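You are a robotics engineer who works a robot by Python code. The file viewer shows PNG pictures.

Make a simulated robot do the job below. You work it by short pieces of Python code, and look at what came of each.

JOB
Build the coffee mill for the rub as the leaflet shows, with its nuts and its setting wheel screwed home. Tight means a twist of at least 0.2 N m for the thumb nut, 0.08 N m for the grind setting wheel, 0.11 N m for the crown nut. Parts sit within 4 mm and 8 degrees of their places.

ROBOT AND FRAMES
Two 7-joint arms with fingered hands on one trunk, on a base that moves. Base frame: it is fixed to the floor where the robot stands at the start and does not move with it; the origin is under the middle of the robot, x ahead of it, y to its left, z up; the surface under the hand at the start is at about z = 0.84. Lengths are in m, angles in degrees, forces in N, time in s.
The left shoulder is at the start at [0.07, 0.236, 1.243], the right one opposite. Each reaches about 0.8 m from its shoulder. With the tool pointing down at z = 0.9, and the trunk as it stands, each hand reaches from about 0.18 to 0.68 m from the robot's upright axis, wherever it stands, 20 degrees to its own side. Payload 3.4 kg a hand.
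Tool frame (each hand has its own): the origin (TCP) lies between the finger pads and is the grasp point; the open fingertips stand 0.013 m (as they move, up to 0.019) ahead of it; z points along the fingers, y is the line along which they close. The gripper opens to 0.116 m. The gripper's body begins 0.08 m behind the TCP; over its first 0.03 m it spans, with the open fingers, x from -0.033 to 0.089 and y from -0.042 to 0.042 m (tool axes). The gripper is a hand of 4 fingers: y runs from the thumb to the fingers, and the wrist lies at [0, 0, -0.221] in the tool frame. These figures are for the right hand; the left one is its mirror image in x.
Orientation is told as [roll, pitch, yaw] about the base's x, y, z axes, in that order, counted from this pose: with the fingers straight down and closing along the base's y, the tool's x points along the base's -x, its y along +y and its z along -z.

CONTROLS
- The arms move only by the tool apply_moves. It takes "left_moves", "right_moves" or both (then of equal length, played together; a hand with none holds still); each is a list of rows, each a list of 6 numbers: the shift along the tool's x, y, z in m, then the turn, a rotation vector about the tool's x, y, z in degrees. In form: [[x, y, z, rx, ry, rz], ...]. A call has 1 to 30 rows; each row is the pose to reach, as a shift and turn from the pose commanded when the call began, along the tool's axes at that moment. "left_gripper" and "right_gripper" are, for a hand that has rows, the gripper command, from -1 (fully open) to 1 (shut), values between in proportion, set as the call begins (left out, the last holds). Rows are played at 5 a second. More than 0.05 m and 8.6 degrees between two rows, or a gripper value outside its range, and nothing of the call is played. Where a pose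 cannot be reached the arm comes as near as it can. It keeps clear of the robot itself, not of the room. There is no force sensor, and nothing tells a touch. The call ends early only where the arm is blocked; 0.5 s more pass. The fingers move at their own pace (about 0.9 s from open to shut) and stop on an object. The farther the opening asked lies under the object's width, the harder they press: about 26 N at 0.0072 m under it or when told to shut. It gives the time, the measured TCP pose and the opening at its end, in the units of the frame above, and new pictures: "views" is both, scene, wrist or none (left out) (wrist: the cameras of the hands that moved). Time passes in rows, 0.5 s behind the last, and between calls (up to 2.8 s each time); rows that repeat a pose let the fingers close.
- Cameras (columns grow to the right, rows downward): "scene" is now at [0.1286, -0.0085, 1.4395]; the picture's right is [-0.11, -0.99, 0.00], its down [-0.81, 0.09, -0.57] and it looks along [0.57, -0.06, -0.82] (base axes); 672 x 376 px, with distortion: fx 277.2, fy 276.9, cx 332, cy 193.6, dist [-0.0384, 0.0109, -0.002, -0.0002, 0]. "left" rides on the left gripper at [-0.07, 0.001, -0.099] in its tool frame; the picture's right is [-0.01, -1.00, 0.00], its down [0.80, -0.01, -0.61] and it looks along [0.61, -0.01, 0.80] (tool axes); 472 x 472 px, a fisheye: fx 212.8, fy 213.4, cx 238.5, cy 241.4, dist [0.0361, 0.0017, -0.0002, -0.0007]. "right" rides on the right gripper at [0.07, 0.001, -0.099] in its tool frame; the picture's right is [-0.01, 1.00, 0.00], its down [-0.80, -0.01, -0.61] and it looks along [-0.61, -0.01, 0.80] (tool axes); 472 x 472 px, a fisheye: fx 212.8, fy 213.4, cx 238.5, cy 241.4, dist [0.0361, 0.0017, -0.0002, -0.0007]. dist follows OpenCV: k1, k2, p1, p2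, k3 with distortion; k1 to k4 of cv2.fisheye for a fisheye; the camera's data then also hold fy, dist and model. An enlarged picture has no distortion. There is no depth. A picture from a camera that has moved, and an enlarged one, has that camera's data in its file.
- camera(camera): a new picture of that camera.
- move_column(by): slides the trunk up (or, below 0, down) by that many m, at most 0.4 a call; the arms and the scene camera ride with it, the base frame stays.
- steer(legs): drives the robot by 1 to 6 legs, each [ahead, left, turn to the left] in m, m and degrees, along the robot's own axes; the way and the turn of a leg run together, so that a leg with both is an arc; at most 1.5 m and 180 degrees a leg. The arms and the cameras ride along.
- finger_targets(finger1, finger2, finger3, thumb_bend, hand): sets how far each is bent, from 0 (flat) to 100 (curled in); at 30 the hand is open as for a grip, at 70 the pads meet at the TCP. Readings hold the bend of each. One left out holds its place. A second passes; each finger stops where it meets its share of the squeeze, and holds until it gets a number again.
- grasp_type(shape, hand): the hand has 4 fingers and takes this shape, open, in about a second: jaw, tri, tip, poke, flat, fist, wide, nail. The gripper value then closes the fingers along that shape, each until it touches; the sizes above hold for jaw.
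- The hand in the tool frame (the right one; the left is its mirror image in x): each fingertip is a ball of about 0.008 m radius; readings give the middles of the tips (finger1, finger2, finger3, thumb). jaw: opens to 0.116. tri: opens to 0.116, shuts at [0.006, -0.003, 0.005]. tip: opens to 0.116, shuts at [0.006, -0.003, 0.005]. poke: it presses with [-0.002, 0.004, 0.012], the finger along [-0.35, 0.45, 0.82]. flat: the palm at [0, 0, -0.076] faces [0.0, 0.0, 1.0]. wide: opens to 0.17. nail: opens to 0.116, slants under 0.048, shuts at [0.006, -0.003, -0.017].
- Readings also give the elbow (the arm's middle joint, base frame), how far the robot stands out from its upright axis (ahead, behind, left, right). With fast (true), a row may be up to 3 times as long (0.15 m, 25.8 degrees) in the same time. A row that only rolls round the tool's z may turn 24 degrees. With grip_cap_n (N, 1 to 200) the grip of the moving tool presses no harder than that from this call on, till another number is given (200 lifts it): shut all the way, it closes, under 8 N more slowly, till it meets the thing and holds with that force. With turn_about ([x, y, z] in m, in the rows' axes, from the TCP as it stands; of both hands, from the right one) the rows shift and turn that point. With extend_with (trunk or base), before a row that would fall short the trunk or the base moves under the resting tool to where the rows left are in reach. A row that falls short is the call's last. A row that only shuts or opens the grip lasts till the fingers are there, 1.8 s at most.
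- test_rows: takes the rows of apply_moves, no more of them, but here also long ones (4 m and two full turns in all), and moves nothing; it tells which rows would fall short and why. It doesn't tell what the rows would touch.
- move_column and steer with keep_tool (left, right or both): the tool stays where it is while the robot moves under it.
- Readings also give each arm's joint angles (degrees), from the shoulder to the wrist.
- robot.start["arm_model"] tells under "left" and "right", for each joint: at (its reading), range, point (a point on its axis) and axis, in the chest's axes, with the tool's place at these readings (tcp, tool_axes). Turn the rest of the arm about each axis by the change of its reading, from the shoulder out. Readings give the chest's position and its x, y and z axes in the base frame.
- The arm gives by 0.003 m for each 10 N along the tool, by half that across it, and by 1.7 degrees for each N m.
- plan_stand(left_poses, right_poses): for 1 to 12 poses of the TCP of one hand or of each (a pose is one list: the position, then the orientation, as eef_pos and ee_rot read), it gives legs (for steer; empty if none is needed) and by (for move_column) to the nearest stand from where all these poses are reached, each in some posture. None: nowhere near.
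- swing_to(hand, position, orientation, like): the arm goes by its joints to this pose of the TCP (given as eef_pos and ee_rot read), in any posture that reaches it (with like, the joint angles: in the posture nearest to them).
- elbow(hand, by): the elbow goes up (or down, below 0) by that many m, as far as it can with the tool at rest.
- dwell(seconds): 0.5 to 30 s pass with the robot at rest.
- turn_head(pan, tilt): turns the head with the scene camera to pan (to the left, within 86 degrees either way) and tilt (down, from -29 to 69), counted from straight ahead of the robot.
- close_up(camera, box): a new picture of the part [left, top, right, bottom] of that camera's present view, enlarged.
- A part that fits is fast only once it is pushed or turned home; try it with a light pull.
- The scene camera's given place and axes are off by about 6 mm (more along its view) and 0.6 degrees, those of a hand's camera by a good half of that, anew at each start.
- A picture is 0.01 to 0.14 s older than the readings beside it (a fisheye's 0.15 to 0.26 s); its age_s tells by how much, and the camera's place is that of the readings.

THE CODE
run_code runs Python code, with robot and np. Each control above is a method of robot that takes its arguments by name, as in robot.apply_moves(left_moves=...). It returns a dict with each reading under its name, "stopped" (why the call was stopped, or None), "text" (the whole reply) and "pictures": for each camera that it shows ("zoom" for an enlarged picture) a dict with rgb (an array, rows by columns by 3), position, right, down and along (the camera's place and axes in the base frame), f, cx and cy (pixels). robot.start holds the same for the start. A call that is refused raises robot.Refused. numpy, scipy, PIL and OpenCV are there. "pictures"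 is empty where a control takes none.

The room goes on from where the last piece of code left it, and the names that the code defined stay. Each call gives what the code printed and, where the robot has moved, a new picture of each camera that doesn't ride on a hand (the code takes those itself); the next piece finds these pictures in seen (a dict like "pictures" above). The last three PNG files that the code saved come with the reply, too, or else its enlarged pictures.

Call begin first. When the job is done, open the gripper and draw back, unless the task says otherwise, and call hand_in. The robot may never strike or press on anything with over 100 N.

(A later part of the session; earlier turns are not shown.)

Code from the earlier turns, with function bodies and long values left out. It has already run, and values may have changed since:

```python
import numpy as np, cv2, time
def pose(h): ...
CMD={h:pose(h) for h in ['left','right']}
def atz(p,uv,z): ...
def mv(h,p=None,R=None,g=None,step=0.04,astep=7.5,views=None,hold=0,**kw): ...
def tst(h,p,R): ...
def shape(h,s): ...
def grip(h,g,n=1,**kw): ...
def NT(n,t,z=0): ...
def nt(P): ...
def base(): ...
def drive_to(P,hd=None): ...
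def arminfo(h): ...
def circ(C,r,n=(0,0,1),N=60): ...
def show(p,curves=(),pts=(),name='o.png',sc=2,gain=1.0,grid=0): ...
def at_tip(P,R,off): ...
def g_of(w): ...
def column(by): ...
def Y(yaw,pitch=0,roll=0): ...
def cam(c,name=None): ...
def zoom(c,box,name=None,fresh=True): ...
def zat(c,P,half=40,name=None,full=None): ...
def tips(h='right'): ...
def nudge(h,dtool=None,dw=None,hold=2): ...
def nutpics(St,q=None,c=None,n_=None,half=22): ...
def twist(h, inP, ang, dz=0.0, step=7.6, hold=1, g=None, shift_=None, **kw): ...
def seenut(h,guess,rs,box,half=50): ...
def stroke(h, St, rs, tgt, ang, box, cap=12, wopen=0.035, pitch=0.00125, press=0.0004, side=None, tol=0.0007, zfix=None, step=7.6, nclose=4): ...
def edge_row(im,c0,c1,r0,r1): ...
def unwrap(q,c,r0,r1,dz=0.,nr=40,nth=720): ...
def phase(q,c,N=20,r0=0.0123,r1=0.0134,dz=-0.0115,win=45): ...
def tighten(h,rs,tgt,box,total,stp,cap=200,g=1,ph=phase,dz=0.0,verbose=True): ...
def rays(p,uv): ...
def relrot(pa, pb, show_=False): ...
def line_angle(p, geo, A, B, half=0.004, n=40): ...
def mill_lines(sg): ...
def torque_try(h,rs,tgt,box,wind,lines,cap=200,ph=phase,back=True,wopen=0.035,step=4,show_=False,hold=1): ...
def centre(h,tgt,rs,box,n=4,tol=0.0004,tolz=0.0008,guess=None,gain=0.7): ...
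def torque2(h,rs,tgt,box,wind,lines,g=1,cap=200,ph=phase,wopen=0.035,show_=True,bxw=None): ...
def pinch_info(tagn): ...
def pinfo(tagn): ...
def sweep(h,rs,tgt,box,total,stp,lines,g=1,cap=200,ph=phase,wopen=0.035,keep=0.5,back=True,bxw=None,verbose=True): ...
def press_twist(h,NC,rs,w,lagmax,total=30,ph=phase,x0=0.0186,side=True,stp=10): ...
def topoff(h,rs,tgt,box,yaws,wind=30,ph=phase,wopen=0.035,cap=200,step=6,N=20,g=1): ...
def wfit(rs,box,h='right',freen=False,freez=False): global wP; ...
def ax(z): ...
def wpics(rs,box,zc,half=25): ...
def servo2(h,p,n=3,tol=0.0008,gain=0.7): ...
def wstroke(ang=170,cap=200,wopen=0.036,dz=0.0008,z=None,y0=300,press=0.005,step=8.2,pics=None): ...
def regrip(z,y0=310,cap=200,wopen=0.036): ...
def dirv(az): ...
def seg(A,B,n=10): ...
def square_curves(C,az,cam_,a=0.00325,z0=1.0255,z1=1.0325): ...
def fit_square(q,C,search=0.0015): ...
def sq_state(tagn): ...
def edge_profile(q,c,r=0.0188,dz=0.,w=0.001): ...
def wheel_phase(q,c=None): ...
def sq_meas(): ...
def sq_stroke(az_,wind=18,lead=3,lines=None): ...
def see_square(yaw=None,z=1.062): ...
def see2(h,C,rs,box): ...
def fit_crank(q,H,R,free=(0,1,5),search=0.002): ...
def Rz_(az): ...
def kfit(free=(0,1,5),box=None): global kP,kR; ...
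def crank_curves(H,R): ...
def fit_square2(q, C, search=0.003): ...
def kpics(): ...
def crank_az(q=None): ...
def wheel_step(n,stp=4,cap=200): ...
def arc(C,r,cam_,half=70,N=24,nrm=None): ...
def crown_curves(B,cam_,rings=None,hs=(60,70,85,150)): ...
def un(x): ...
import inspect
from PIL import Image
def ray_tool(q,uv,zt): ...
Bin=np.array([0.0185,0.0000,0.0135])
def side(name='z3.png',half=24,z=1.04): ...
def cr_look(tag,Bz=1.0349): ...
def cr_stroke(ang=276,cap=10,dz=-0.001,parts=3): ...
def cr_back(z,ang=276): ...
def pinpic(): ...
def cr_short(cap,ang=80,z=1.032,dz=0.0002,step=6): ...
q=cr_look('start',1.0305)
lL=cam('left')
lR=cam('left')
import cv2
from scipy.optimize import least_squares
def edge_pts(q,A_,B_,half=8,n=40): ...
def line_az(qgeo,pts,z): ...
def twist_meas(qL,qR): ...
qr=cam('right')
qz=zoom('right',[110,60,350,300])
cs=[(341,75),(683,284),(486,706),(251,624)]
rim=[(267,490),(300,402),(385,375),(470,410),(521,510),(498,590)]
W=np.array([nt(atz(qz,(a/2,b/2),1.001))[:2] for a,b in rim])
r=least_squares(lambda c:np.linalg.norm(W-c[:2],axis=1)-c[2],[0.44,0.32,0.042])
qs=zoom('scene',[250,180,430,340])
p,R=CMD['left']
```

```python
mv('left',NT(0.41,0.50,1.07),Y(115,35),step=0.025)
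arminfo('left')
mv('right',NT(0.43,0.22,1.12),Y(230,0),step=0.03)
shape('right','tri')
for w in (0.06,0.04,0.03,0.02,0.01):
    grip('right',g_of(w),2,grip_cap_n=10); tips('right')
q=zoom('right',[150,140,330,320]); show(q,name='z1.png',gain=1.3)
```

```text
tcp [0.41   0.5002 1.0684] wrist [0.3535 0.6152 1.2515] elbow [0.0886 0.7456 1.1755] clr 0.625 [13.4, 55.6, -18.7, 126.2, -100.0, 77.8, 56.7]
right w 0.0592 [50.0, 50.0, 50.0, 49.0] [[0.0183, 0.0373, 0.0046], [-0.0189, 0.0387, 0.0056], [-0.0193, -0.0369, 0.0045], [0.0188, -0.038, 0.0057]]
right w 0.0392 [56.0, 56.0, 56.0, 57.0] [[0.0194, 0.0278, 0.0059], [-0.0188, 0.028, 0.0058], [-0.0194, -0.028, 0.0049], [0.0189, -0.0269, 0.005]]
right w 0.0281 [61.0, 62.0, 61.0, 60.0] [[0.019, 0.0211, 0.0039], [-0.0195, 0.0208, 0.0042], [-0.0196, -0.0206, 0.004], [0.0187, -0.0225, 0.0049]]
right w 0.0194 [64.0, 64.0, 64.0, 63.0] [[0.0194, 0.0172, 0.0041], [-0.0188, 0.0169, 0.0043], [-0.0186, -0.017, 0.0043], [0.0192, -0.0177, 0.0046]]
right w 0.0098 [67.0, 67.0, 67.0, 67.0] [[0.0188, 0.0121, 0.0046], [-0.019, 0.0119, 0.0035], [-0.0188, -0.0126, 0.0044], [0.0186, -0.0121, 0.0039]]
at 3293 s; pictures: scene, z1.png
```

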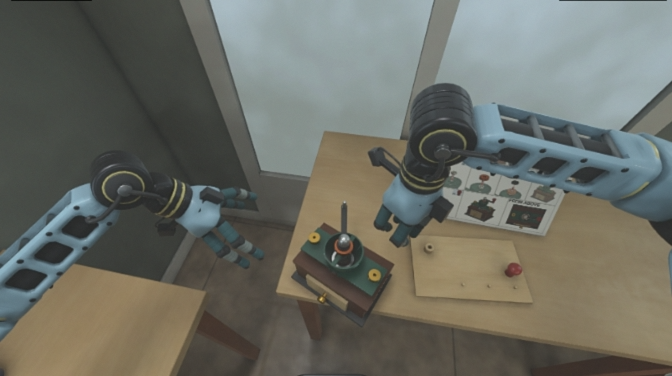

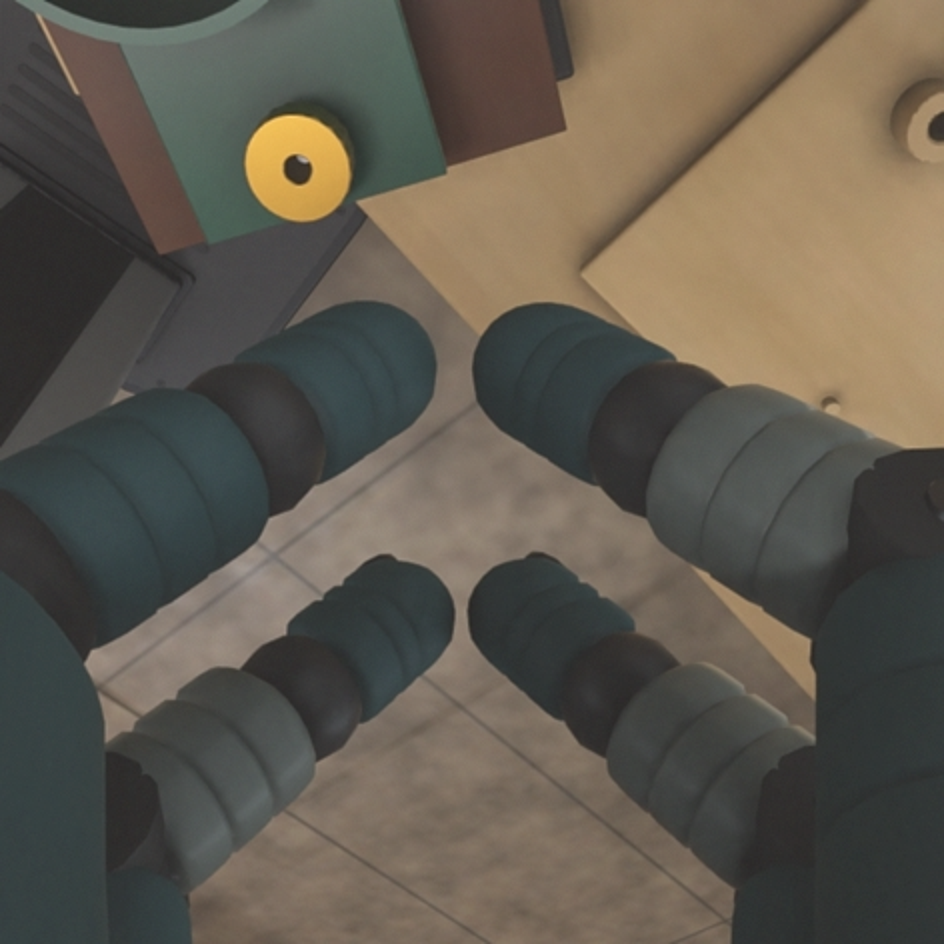

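```python
shape('right','jaw'); grip('right',1,4,grip_cap_n=10)
MC2=NT(0.430,0.3165,0); az2=66.3
def M2(u,v,z,c=None,a=None):
    c=MC2 if c is None else c; a=az2 if a is None else a
    P=c+u*dirv(a-90)+v*dirv(a); P=P.copy(); P[2]=z; return P
Rp=Y(157,28)
UPt=np.array([0.019,0,0.004])
P1=M2(-0.105,-0.073,1.03); P2=M2(-0.095,-0.073,0.882)
print(nt(P1),nt(P2))
r=tst('right',at_tip(P1,Rp,UPt),Rp)
r=tst('right',at_tip(P2,Rp,UPt),Rp)
```

```text
[0.3045 0.2919 1.03  ] [0.3137 0.2878 0.882 ]
right hand would fall short: row 10 (row 10: the arm would meet the robot's body; short by 0.01 m and 4.0 degrees; the last pose is in reach with the trunk moved by 0.1 m; with extend_with the robot looks for a place from which the rows are in reach)
right fingertips at the last pose, as now bent (base frame): [[0.384, 0.157, 1.029], [0.36, 0.181, 1.012], [0.368, 0.19, 1.012], [0.391, 0.165, 1.03]]
every row is in reach
right fingertips at the last pose, as now bent (base frame): [[0.391, 0.15, 0.881], [0.368, 0.174, 0.864], [0.376, 0.183, 0.864], [0.399, 0.158, 0.882]]
at 3298 s; pictures: scene
```

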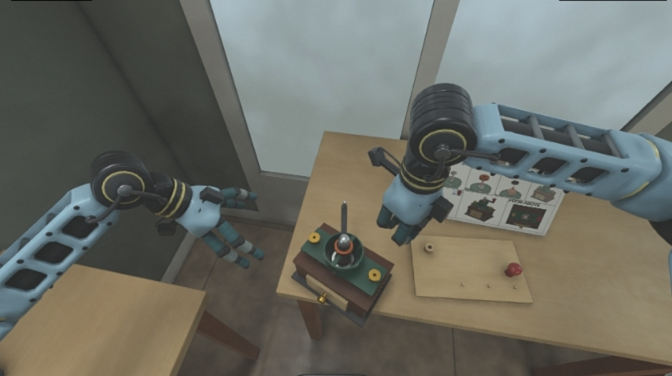

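```python
mv('right',NT(0.34,0.15,1.01),Y(175,20),step=0.03)
mv('right',at_tip(M2(-0.095,-0.15,0.89),Rp,UPt),Rp,step=0.025)
arminfo('right')
mv('right',at_tip(M2(-0.092,-0.073,0.882),Rp,UPt),Rp,step=0.015)
arminfo('right')
robot.dwell(seconds=0.6)
qr=cam('right')
def millwire(c=None,a=None):
    out=[]
    for (hu,hv,z) in [(0.0625,0.099,0.929),(0.072,0.109,0.846)]:
        cs=[(-hu,-hv),(hu,-hv),(hu,hv),(-hu,hv),(-hu,-hv)]
        out.append(np.array([M2(cs[i][0]+(cs[i+1][0]-cs[i][0])*s,cs[i][1]+(cs[i+1][1]-cs[i][1])*s,z,c,a) for i in range(4) for s in np.linspace(0,1,15)]))
    out+=[circ(M2(0,0,1.001,c,a),0.042),circ(M2(0,0.079,0.973,c,a),0.0135),circ(M2(0,-0.079,0.973,c,a),0.0135)]
    return out
show(qr,millwire(),name='r.png',gain=1.3)
qs=zoom('scene',[250,180,430,340]); show(qs,millwire(),name='s.png',gain=1.3)
```

```text
STOPPED/SHORT None {'right hand out of reach, approached as far as the arm can': 'row 5 (row 5: joint 4 at its end (1 is at the shoulder); short by 0.021 m and 7.0 degrees)', "right joints allow a turn about the tool's z of": [200.0, -160.0]}
Traceback (most recent call last):
  File "code295", line 1, in <module>
    mv('right',NT(0.34,0.15,1.01),Y(175,20),step=0.03)
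    ~~^^^^^^^^^^^^^^^^^^^^^^^^^^^^^^^^^^^^^^^^^^^^^^^^
  File "code11", line 21, in mv
    print('STOPPED/SHORT',r['stopped'],extra(r)); CMD[h]=pose(h); raise RuntimeError('move short')
                                                                  ^^^^^^^^^^^^^^^^^^^^^^^^^^^^^^^^
RuntimeError: move short
at 3300 s; pictures: scene
```

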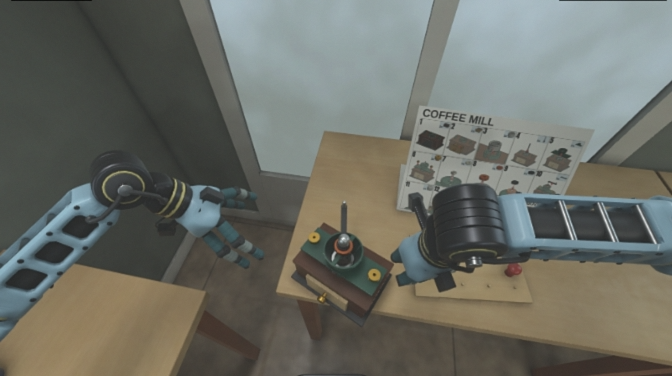

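```python
arminfo('right')
def go(h,p,R,**kw):
    r=tst(h,p,R)
    if 'every row is in reach' not in r['text']: raise RuntimeError('no reach')
    return mv(h,p,R,**kw)
go('right',NT(0.35,0.15,0.92),Y(175,14),step=0.03); arminfo('right')
go('right',at_tip(M2(-0.095,-0.15,0.886),Rp,UPt),Rp,step=0.025)
arminfo('right')
go('right',at_tip(M2(-0.092,-0.073,0.882),Rp,UPt),Rp,step=0.015)
arminfo('right')
robot.dwell(seconds=0.6)
qr=cam('right')
def millwire(c=None,a=None):
    out=[]
    for (hu,hv,z) in [(0.0625,0.099,0.929),(0.072,0.109,0.846)]:
        cs=[(-hu,-hv),(hu,-hv),(hu,hv),(-hu,hv),(-hu,-hv)]
        out.append(np.array([M2(cs[i][0]+(cs[i+1][0]-cs[i][0])*s,cs[i][1]+(cs[i+1][1]-cs[i][1])*s,z,c,a) for i in range(4) for s in np.linspace(0,1,15)]))
    out+=[circ(M2(0,0,1.001,c,a),0.042),circ(M2(0,0.079,0.973,c,a),0.0135),circ(M2(0,-0.079,0.973,c,a),0.0135)]
    return out
show(qr,millwire(),name='r.png',gain=1.3)
qs=zoom('scene',[250,180,430,340]); show(qs,millwire(),name='s.png',gain=1.3)
```

```text
tcp [0.3857 0.1829 1.0634] wrist [0.343  0.1761 1.2833] elbow [ 0.3545 -0.1285  1.2813] clr 0.472 [73.7, 56.7, -85.9, 144.2, -113.6, 91.4, -15.5]
right hand would fall short: row 1 (row 1: joint 4 at its end (1 is at the shoulder); short by 0.01 m and 2.0 degrees; another posture of the arm reaches the last pose; with extend_with the robot looks for a place from which the rows are in reach)
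right fingertips at the last pose, as now bent (base frame): [[0.396, 0.001, 0.921], [0.363, 0.019, 0.913], [0.368, 0.029, 0.913], [0.4, 0.01, 0.922]]
Traceback (most recent call last):
  File "code296", line 6, in <module>
    go('right',NT(0.35,0.15,0.92),Y(175,14),step=0.03); arminfo('right')
    ~~^^^^^^^^^^^^^^^^^^^^^^^^^^^^^^^^^^^^^^^^^^^^^^^^
  File "code296", line 4, in go
    if 'every row is in reach' not in r['text']: raise RuntimeError('no reach')
                                                 ^^^^^^^^^^^^^^^^^^^^^^^^^^^^^^
RuntimeError: no reach
at 3300 s; pictures: scene
```

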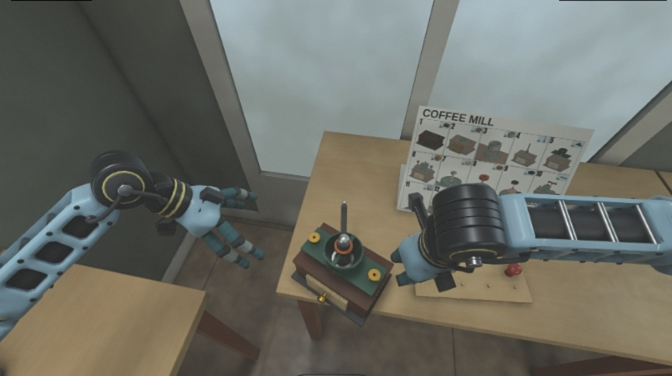

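```python
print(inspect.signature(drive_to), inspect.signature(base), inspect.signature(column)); print(base())
import dis
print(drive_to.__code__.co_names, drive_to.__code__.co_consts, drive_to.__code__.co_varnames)
```

```text
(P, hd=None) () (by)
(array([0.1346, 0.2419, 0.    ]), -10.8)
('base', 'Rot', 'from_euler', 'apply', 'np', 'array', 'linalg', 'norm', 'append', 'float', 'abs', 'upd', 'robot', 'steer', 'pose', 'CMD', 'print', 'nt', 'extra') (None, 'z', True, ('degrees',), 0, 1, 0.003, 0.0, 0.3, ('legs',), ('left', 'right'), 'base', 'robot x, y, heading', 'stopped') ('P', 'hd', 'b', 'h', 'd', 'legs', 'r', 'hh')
at 3300 s; pictures: none, as the robot has not moved
```

```python
B_old=base()[0].copy()
Bn=B_old-0.12*np.array([np.cos(np.radians(-10.8)),np.sin(np.radians(-10.8)),0])
drive_to(Bn,-10.8)
arminfo('right'); arminfo('left')
def millwire(c=None,a=None):
    out=[]
    for (hu,hv,z) in [(0.0625,0.099,0.929),(0.072,0.109,0.846)]:
        cs=[(-hu,-hv),(hu,-hv),(hu,hv),(-hu,hv),(-hu,-hv)]
        out.append(np.array([M2(cs[i][0]+(cs[i+1][0]-cs[i][0])*s,cs[i][1]+(cs[i+1][1]-cs[i][1])*s,z,c,a) for i in range(4) for s in np.linspace(0,1,15)]))
    out+=[circ(M2(0,0,1.001,c,a),0.042),circ(M2(0,0.079,0.973,c,a),0.0135),circ(M2(0,-0.079,0.973,c,a),0.0135)]
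    return out
go('right',NT(0.29,0.16,0.95),Y(175,14),step=0.03); arminfo('right')
go('right',at_tip(M2(-0.100,-0.15,0.886),Rp,UPt),Rp,step=0.025)
arminfo('right')
robot.dwell(seconds=0.6)
qr=cam('right')
show(qr,millwire(),name='r.png',gain=1.3)
qs=zat('scene',M2(0,0,0.92),85); show(qs,millwire(),name='s.png',gain=1.3)
```

```text
base [0.0166, 0.2624, -10.6] [-0.0788  0.2508  0.    ] None {}
tcp [0.2661 0.161  1.0641] wrist [0.2245 0.1558 1.2824] elbow [ 0.2362 -0.1488  1.2806] clr 0.574 [73.7, 56.5, -86.0, 144.1, -113.6, 91.5, -15.5]
tcp [0.2905 0.4777 1.0694] wrist [0.2358 0.592  1.2517] elbow [-0.0291  0.7226  1.1759] clr 0.689 [13.5, 55.6, -18.8, 126.1, -100.0, 77.9, 56.8]
every row is in reach
right fingertips at the last pose, as now bent (base frame): [[0.344, 0.031, 0.949], [0.311, 0.049, 0.941], [0.316, 0.059, 0.941], [0.348, 0.04, 0.95]]
tcp [0.2896 0.162  0.9501] wrist [0.2342 0.1665 1.1667] elbow [ 0.2293 -0.1326  1.2252] clr 0.518 [58.7, 51.2, -94.5, 131.2, -138.1, 84.2, 10.1]
every row is in reach
right fingertips at the last pose, as now bent (base frame): [[0.335, 0.1, 0.885], [0.312, 0.125, 0.868], [0.319, 0.133, 0.868], [0.341, 0.108, 0.886]]
tcp [0.2598 0.2266 0.8786] wrist [0.1602 0.2673 1.0741] elbow [ 0.2461 -0.0121  1.1604] clr 0.504 [52.6, 22.8, -107.8, 112.5, -155.3, 97.3, 44.9]
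at 3305 s; pictures: scene, r.png, s.png
```

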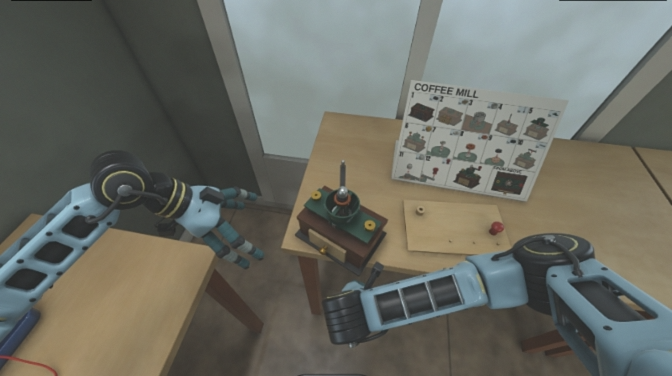

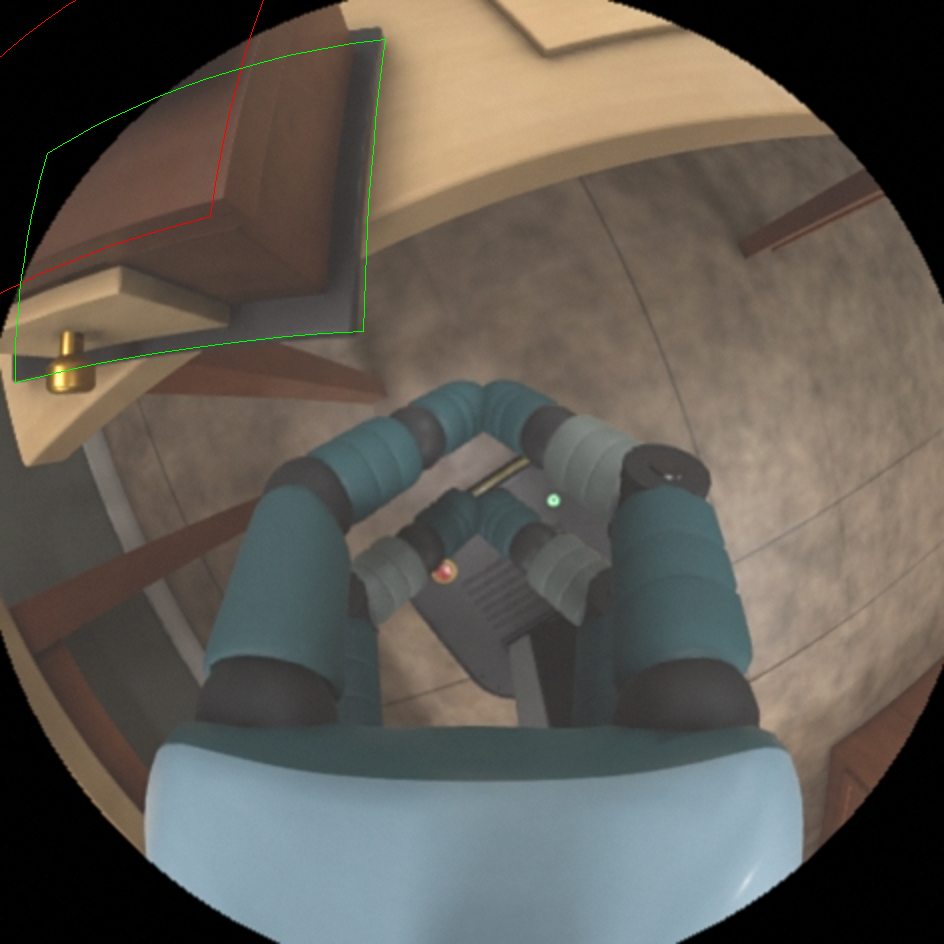

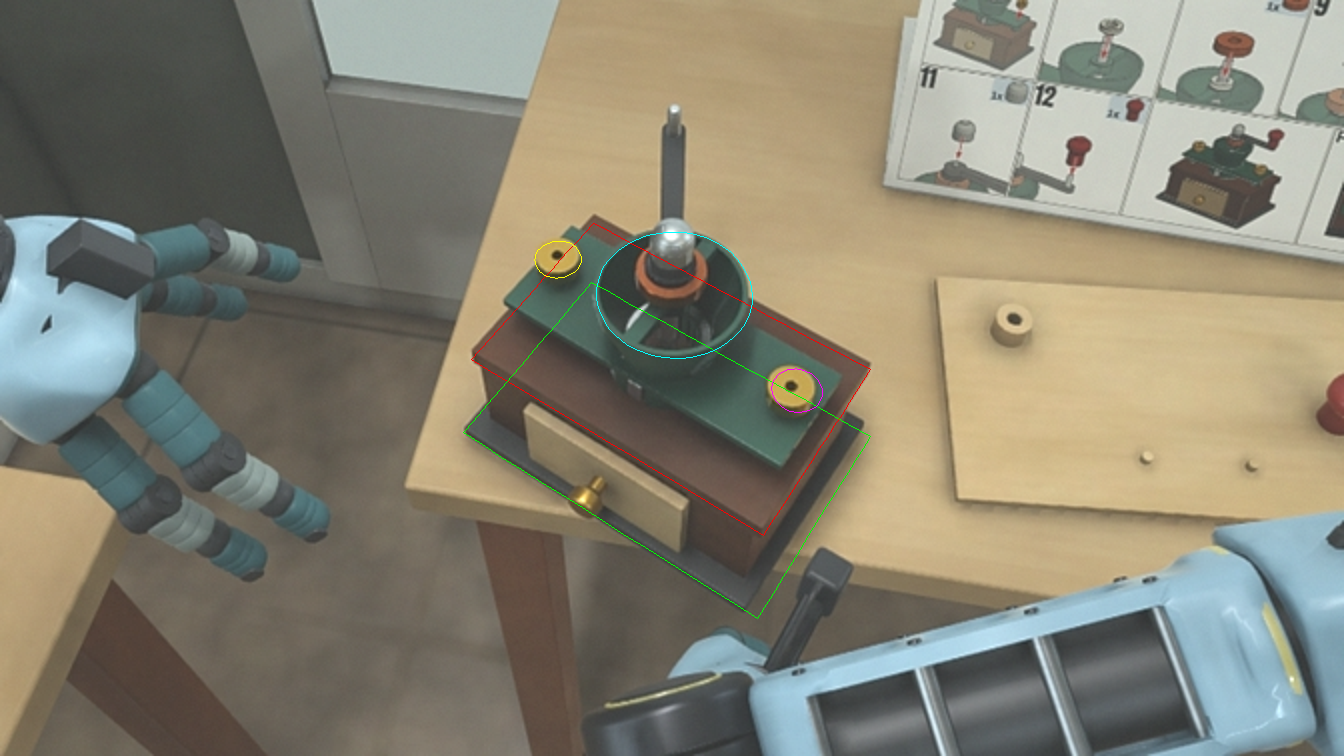

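```python
go('right',at_tip(M2(-0.085,-0.076,0.882),Rp,UPt),Rp,step=0.015)
C0=M2(-0.066,-0.076,0.882)
C1=M2(-0.066,-0.076,0.882,NT(0.4704,0.3178,0),86.7)
print(nt(C0),nt(C1))
def push_to(s):
    a=az2+(86.7-az2)*s
    # pole rotation
    th=np.radians(86.7-az2); Rm=np.array([[np.cos(th),-np.sin(th)],[np.sin(th),np.cos(th)]])
    pole=np.linalg.solve(np.eye(2)-Rm,C1[:2]-Rm@C0[:2])
    th*=s; Rm=np.array([[np.cos(th),-np.sin(th)],[np.sin(th),np.cos(th)]])
    P=np.append(pole+Rm@(C0[:2]-pole),0.882)
    R=Y(157+20.4*s,28)
    mv('right',at_tip(P,R,UPt),R,step=0.003)
push_to(0); push_to(0.35)
robot.dwell(seconds=0.6)
print((pose('right')[0]-CMD['right'][0])*1e3)
qr=cam('right')
show(qr,name='r.png',gain=1.3)
qs=zat('scene',M2(0,0,0.92),85); show(qs,millwire(NT(0.4704,0.3178,0),86.7)[:1],name='s.png',gain=1.3)
```

```text
every row is in reach
right fingertips at the last pose, as now bent (base frame): [[0.398, 0.142, 0.881], [0.375, 0.167, 0.864], [0.382, 0.175, 0.864], [0.404, 0.15, 0.881]]
[0.339  0.2734 0.882 ] [0.4001 0.2457 0.882 ]
pos err right [-0.0067  0.0068  0.0013] {"right joints allow a turn about the tool's z of": [150.0, -230.0]}
[-6.726   6.7851  1.2882]
at 3311 s; pictures: scene, r.png, s.png
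```

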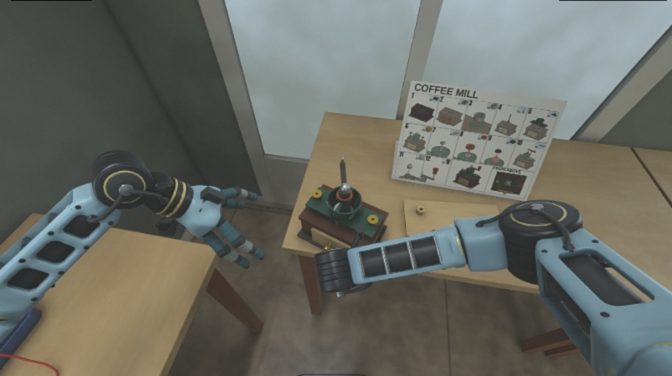

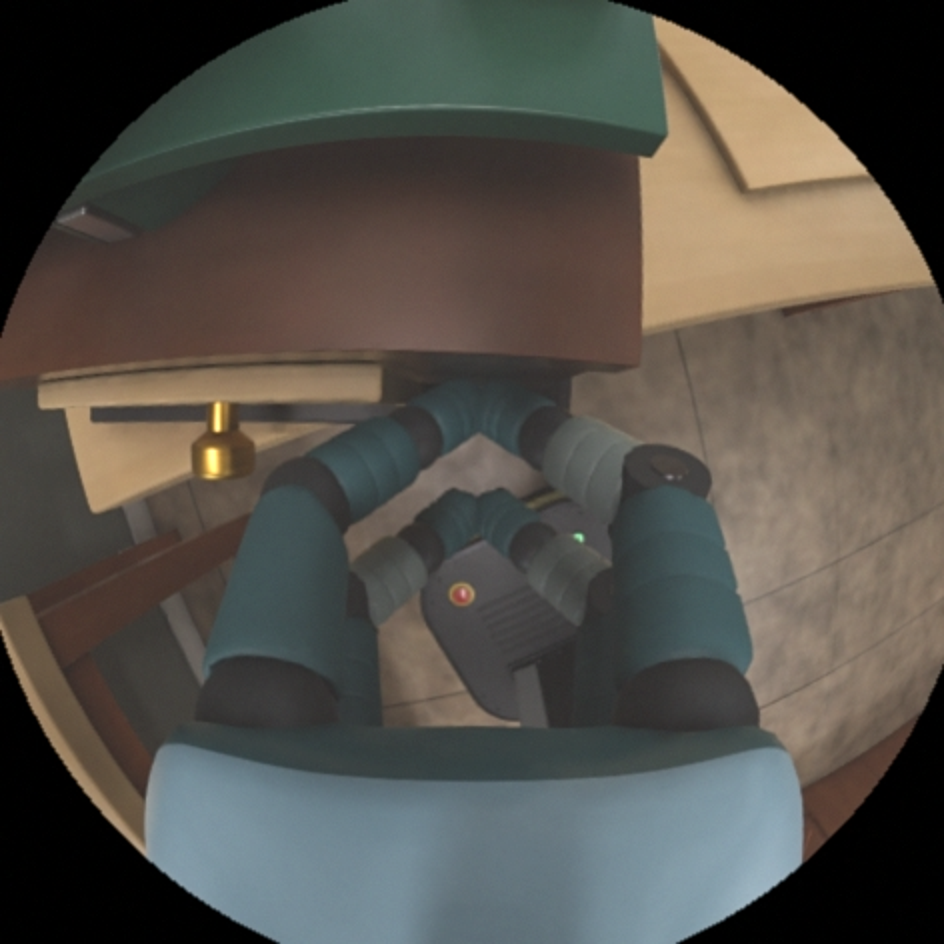

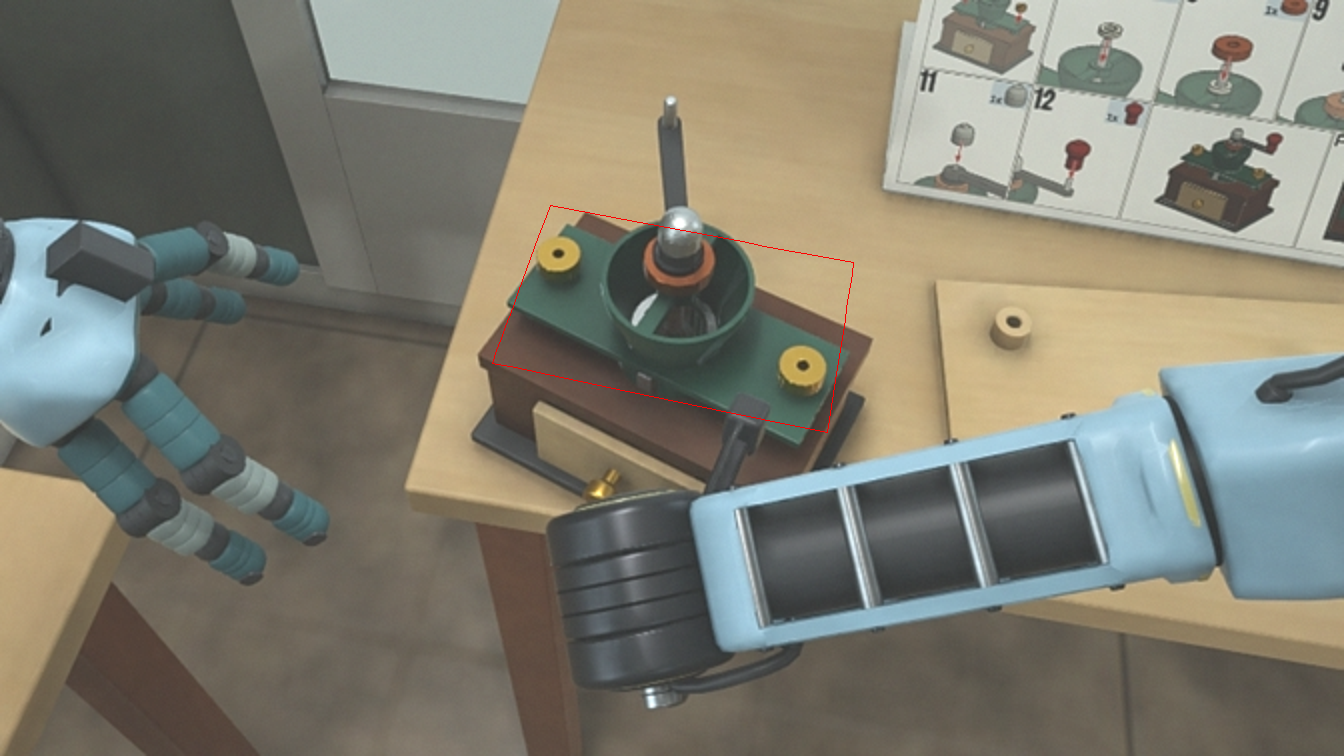

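```python
def mill_from_scene():
    robot.dwell(seconds=0.6)
    qs=zat('scene',NT(0.45,0.317,0.92),85)
    im=qs['rgb'].astype(int); m=((im[...,0]>110)&(im[...,0]-im[...,2]>70)&(im[...,1]>0.68*im[...,0])).astype(np.uint8)
    n_,lab,st_,cen=cv2.connectedComponentsWithStats(m)
    out=[]
    for i in range(1,n_):
        if 120<st_[i,4]<700:
            P=nt(atz(qs,cen[i],0.969)); out.append((P[0],P[1],st_[i,4]))
    return qs,np.round(out,4)
for s in (0.55,0.8): push_to(s)
qs,o=mill_from_scene(); print(o)
show(qs,millwire(NT(0.4704,0.3178,0),86.7)[:1],name='s.png',gain=1.3)
```

```text
pos err right [-0.0068  0.0046  0.0011] {"right joints allow a turn about the tool's z of": [160.0, -230.0]}
pos err right [-0.0084  0.0038  0.0013] {"right joints allow a turn about the tool's z of": [160.0, -220.0]}
[[  0.474    0.392  207.    ]
 [  0.4484   0.2364 241.    ]]
at 3315 s; pictures: scene, s.png
```

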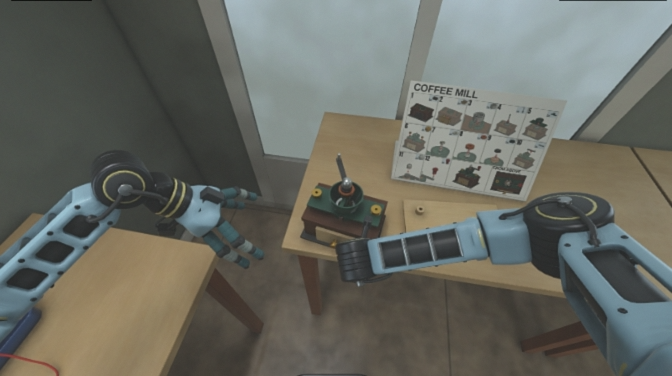

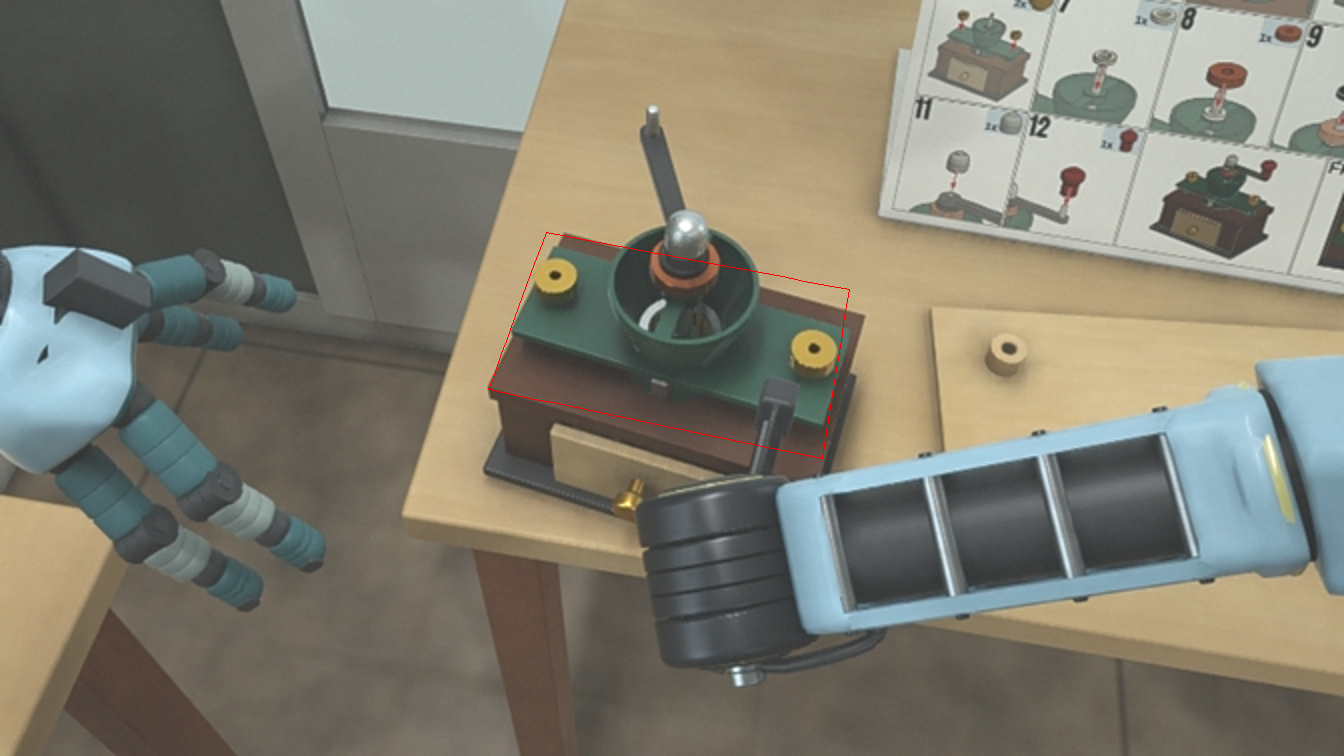

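```python
push_to(1.08)
p,R=CMD['right']
mv('right',p-0.03*dirv(-3),R,step=0.008)
qs,o=mill_from_scene(); print(o, o[:,:2].mean(0), np.degrees(np.arctan2(o[0,1]-o[1,1],o[0,0]-o[1,0])))
show(qs,millwire(NT(0.4704,0.3178,0),86.7)[:1],name='s.png',gain=1.3)
qr=cam('right'); show(qr,millwire(NT(0.4704,0.3178,0),86.7),name='r.png',gain=1.3)
arminfo('right')
```

```text
pos err right [-0.0079  0.0029  0.0005] {"right joints allow a turn about the tool's z of": [170.0, -210.0]}
[[  0.4778   0.3933 213.    ]
 [  0.4688   0.2358 233.    ]] [0.4733 0.3145] 86.72951207681643
tcp [0.3582 0.2474 0.8768] wrist [0.2527 0.2493 1.072 ] elbow [ 0.2793 -0.0186  1.215 ] clr 0.458 [66.8, 25.4, -114.0, 104.1, -150.3, 73.2, 22.4]
at 3319 s; pictures: scene, s.png, r.png
```

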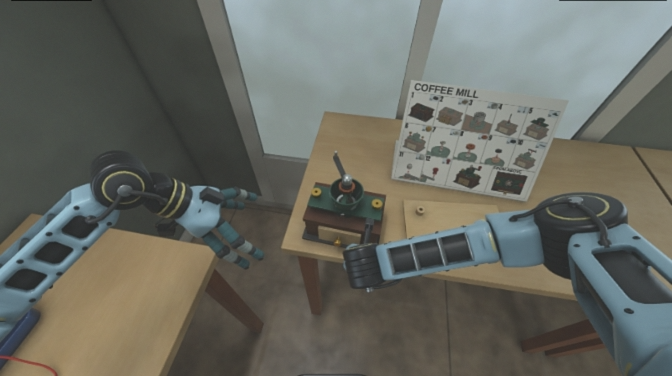

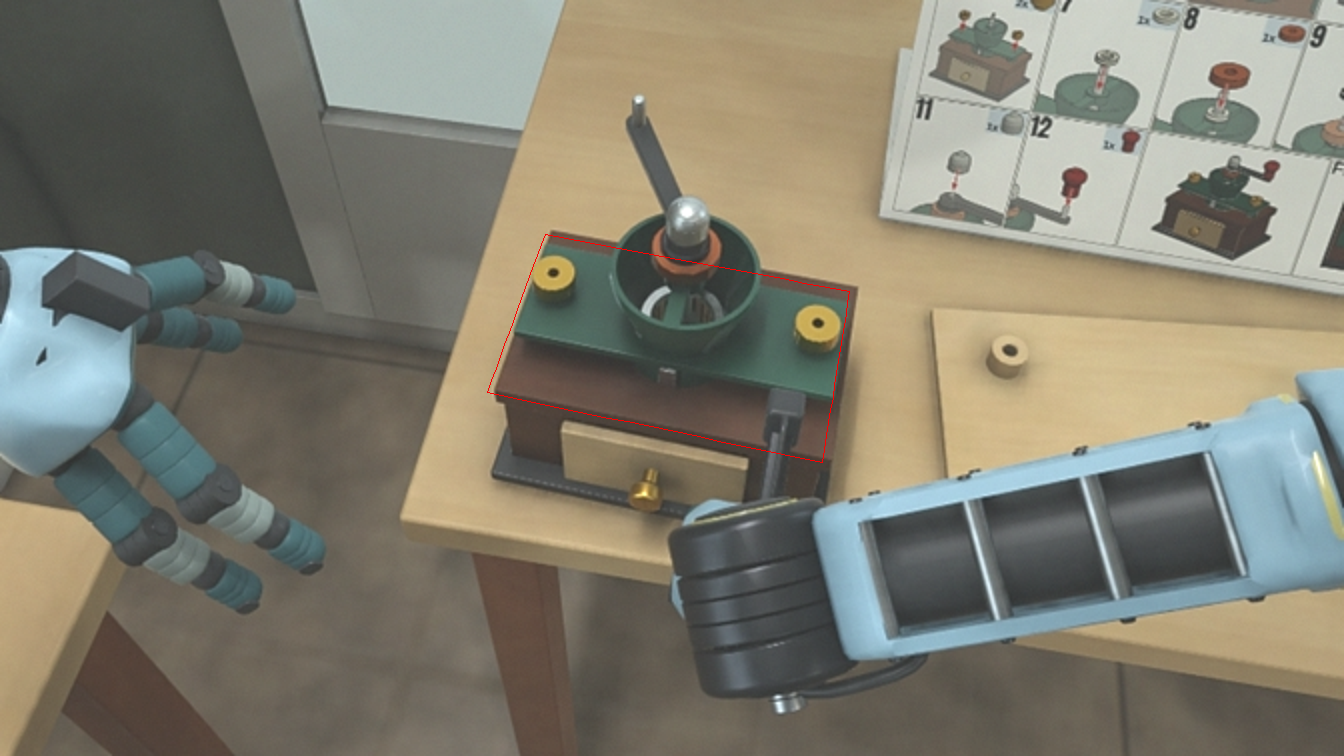

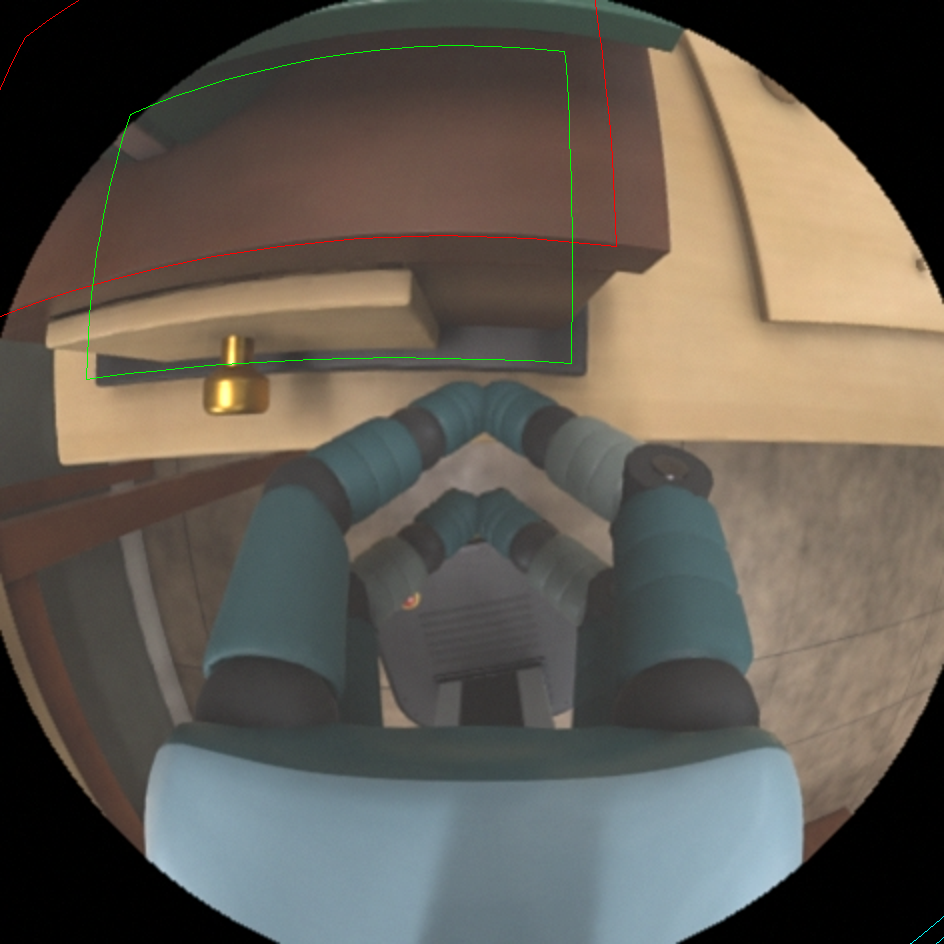

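```python
q=zoom('right',[170,110,250,190]); show(q,name='z1.png',gain=1.6)
p,R=CMD['right']
mv('right',p+np.array([0,0,0.012])+0.022*dirv(-3),R,step=0.008)
robot.dwell(seconds=0.6)
q=zoom('right',[150,140,250,240]); show(q,name='z2.png',gain=1.6)
```

```text
at 3321 s; pictures: scene, z1.png, z2.png
```

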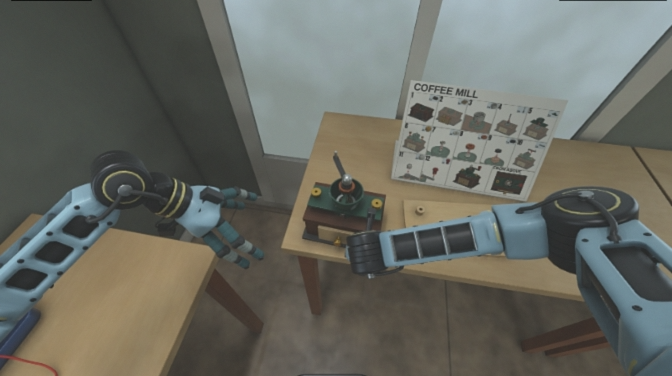

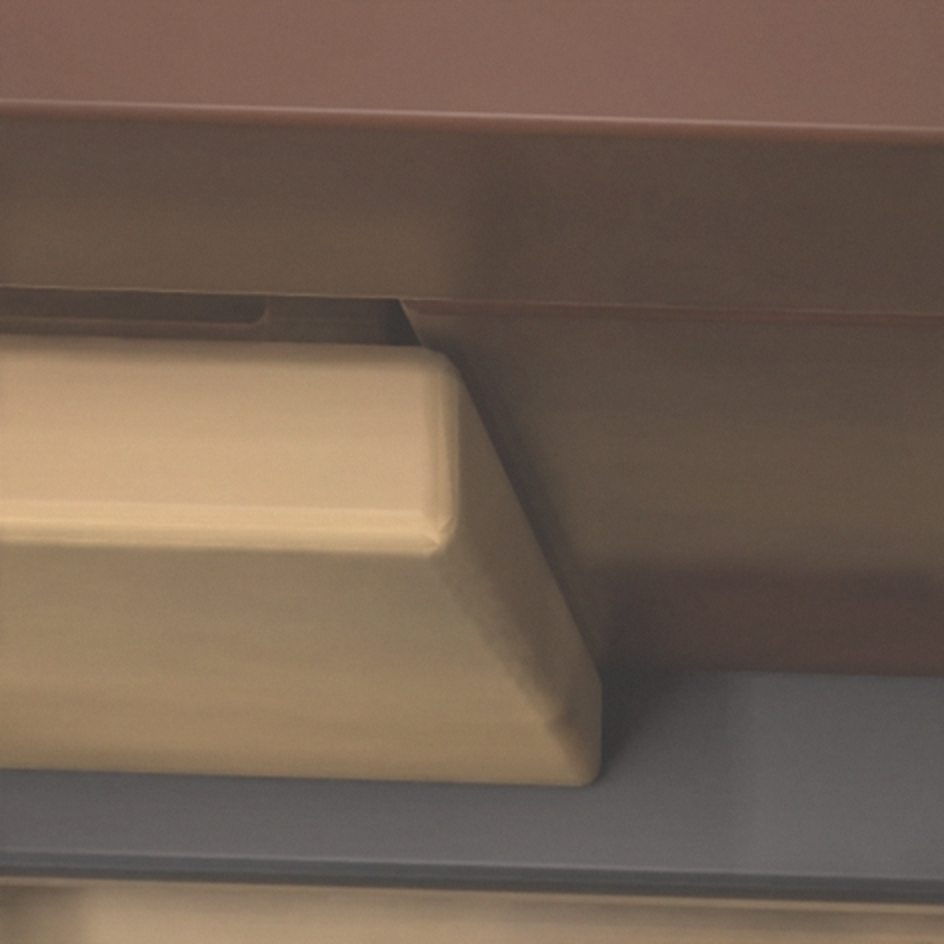

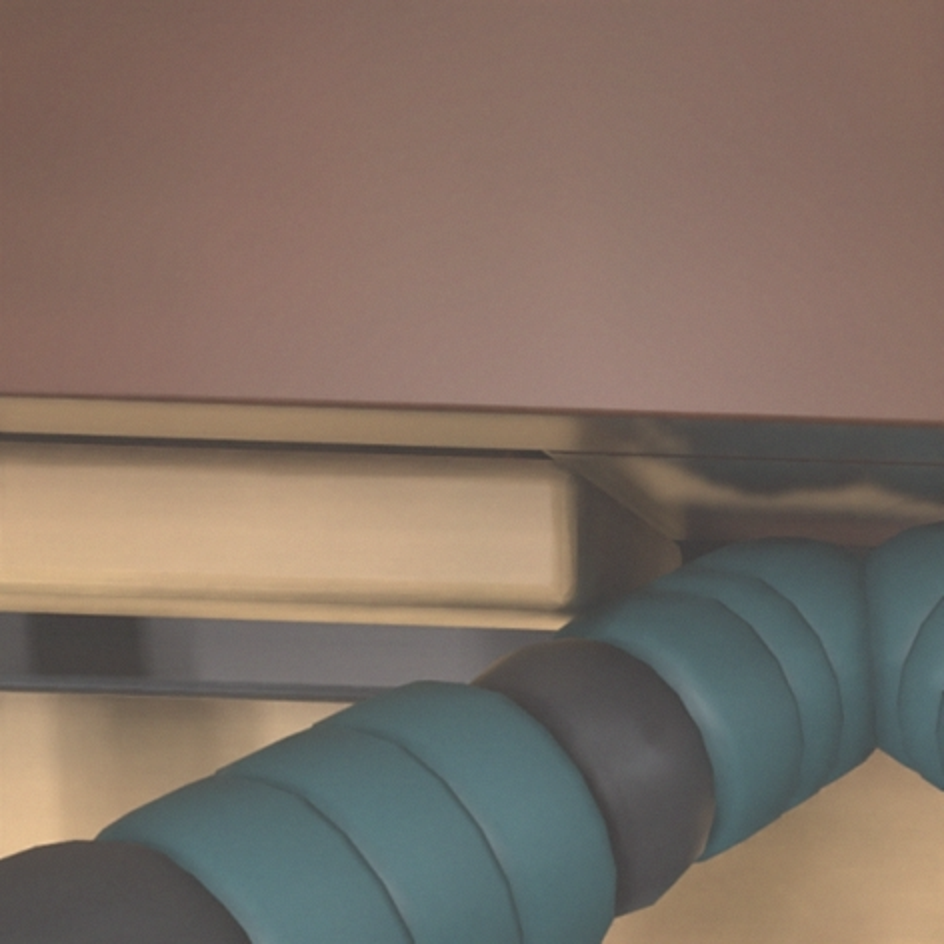

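```python
p,R=CMD['right']
mv('right',p-0.04*dirv(-3)+np.array([0,0,0.01]),R,step=0.015)
def fish_rays(q,uv):
    K=np.array([[212.8,0,238.5],[0,213.4,241.4],[0,0,1]]); D=np.array([0.0361,0.0017,-0.0002,-0.0007])
    x=cv2.fisheye.undistortPoints(np.array(uv,np.float64).reshape(-1,1,2),K,D).reshape(-1,2)
    v=np.c_[x,np.ones(len(x))]; return v/np.linalg.norm(v,axis=1)[:,None]
def cam_rot(qa,qb,mask,name=None):
    a=cv2.cvtColor(qa['rgb'],cv2.COLOR_RGB2GRAY); b=cv2.cvtColor(qb['rgb'],cv2.COLOR_RGB2GRAY)
    b=np.clip(b.astype(float)*a[mask>0].mean()/b[mask>0].mean(),0,255).astype(np.uint8)
    P=cv2.goodFeaturesToTrack(a,200,0.02,5,mask=mask)
    Q,st_,er=cv2.calcOpticalFlowPyrLK(a,b,P,None,winSize=(13,13),maxLevel=1)
    ok=st_[:,0]>0; P=P[ok,0]; Q=Q[ok,0]
    if name:
        im=cv2.resize(qa['rgb'],(944,944)).copy()
        for p_,q_ in zip(P,Q): cv2.line(im,tuple((p_*2).astype(int)),tuple((p_*2+(q_-p_)*20).astype(int)),(255,0,0),1); cv2.circle(im,tuple((p_*2).astype(int)),2,(0,255,0))
        Image.fromarray(im).save(name)
    return P,Q
mask=np.zeros((472,472),np.uint8); cv2.circle(mask,(238,241),222,255,-1)
P_,Q_=cam_rot(lR,lL,mask,'z1.png')
print(lR['position'],lL['position'],lR['along'],lL['along'])
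```

```text
[0.4531 0.3231 1.0507] [0.4542 0.3226 1.0499] [ 0.3625 -0.9227 -0.132 ] [ 0.3659 -0.9213 -0.132 ]
at 3322 s; pictures: scene, z1.png
```

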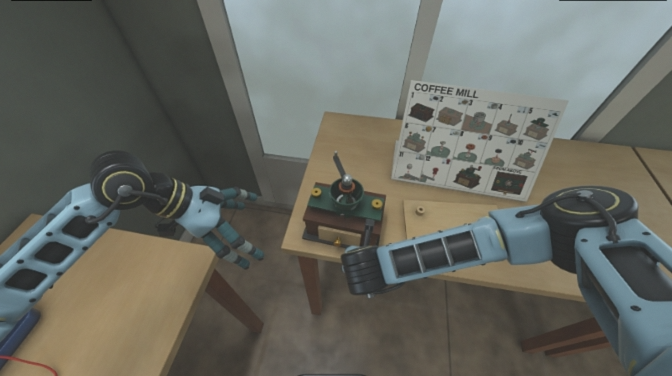

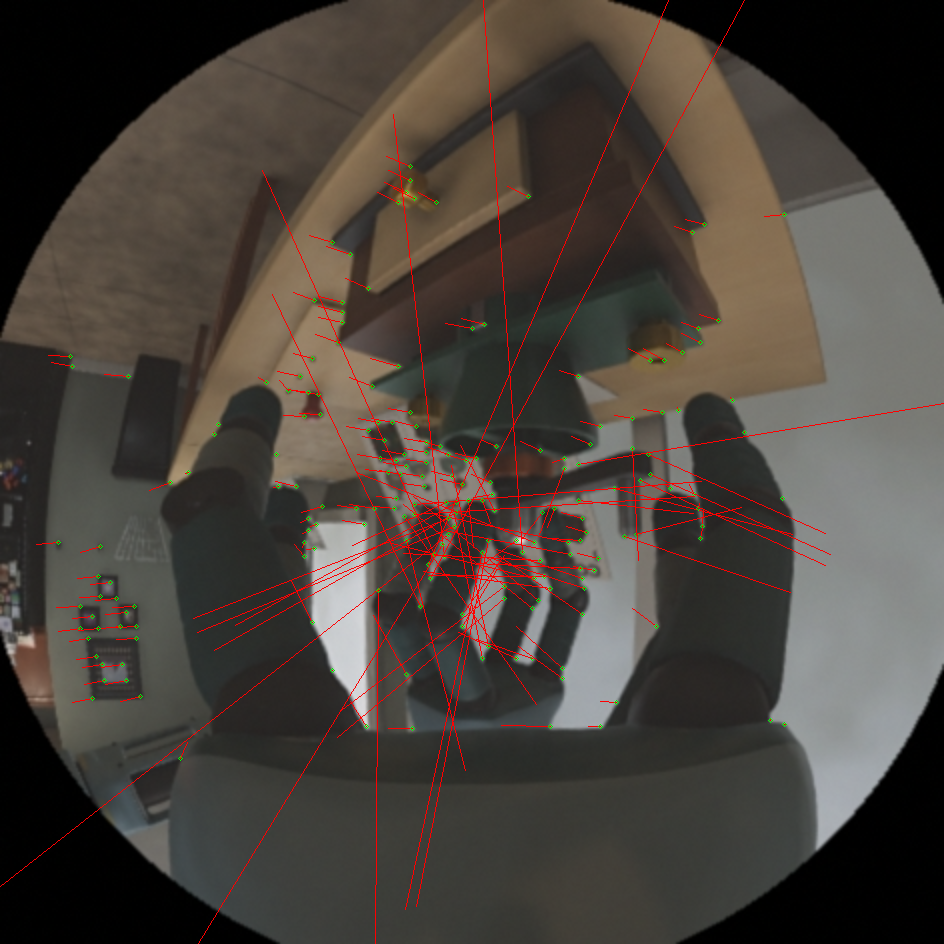

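```python
go('right',NT(0.33,0.20,1.0),Y(185,14),step=0.03)
go('right',NT(0.42,0.22,1.12),Y(205,0),step=0.03,g=g_of(0.036))
Bn=B_old-0.06*np.array([np.cos(np.radians(-10.8)),np.sin(np.radians(-10.8)),0])
drive_to(Bn,-10.8)
cN=NT(0.472,0.3135,1.09)
Rn=Y(208)
go('right',at_tip(cN,Rn,Bin),Rn,step=0.03)
robot.dwell(seconds=0.7)
arminfo('right'); arminfo('left')
q=zat('right',NT(0.472,0.3135,1.01),48)
show(q,[circ(NT(0.472,0.3135,1.001),0.042),circ(NT(0.472,0.3135,1.016),0.019)],name='z1.png',gain=1.3)
qr=cam('right'); show(qr,name='r.png',gain=1.3)
```

```text
every row is in reach
right fingertips at the last pose, as now bent (base frame): [[0.397, 0.056, 1.0], [0.363, 0.069, 0.991], [0.366, 0.079, 0.991], [0.4, 0.067, 1.0]]
every row is in reach
right fingertips at the last pose, as now bent (base frame): [[0.492, 0.048, 1.115], [0.454, 0.049, 1.115], [0.453, 0.06, 1.115], [0.49, 0.059, 1.115]]
base [0.077, 0.2518, -10.9] [-0.0186  0.2626  0.    ] None {}
every row is in reach
right fingertips at the last pose, as now bent (base frame): [[0.558, 0.098, 1.097], [0.52, 0.094, 1.097], [0.514, 0.145, 1.097], [0.551, 0.15, 1.097]]
tcp [0.454  0.3044 1.1032] wrist [0.4527 0.3047 1.3267] elbow [0.3651 0.013  1.338 ] clr 0.426 [91.8, 22.7, -92.9, 91.1, -88.4, 88.0, -39.1]
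tcp [0.3489 0.4914 1.0695] wrist [0.2948 0.6055 1.2515] elbow [0.0291 0.7358 1.1785] clr 0.657 [13.0, 55.6, -18.9, 126.0, -100.3, 77.4, 56.5]
at 3329 s; pictures: scene, z1.png, r.png
```

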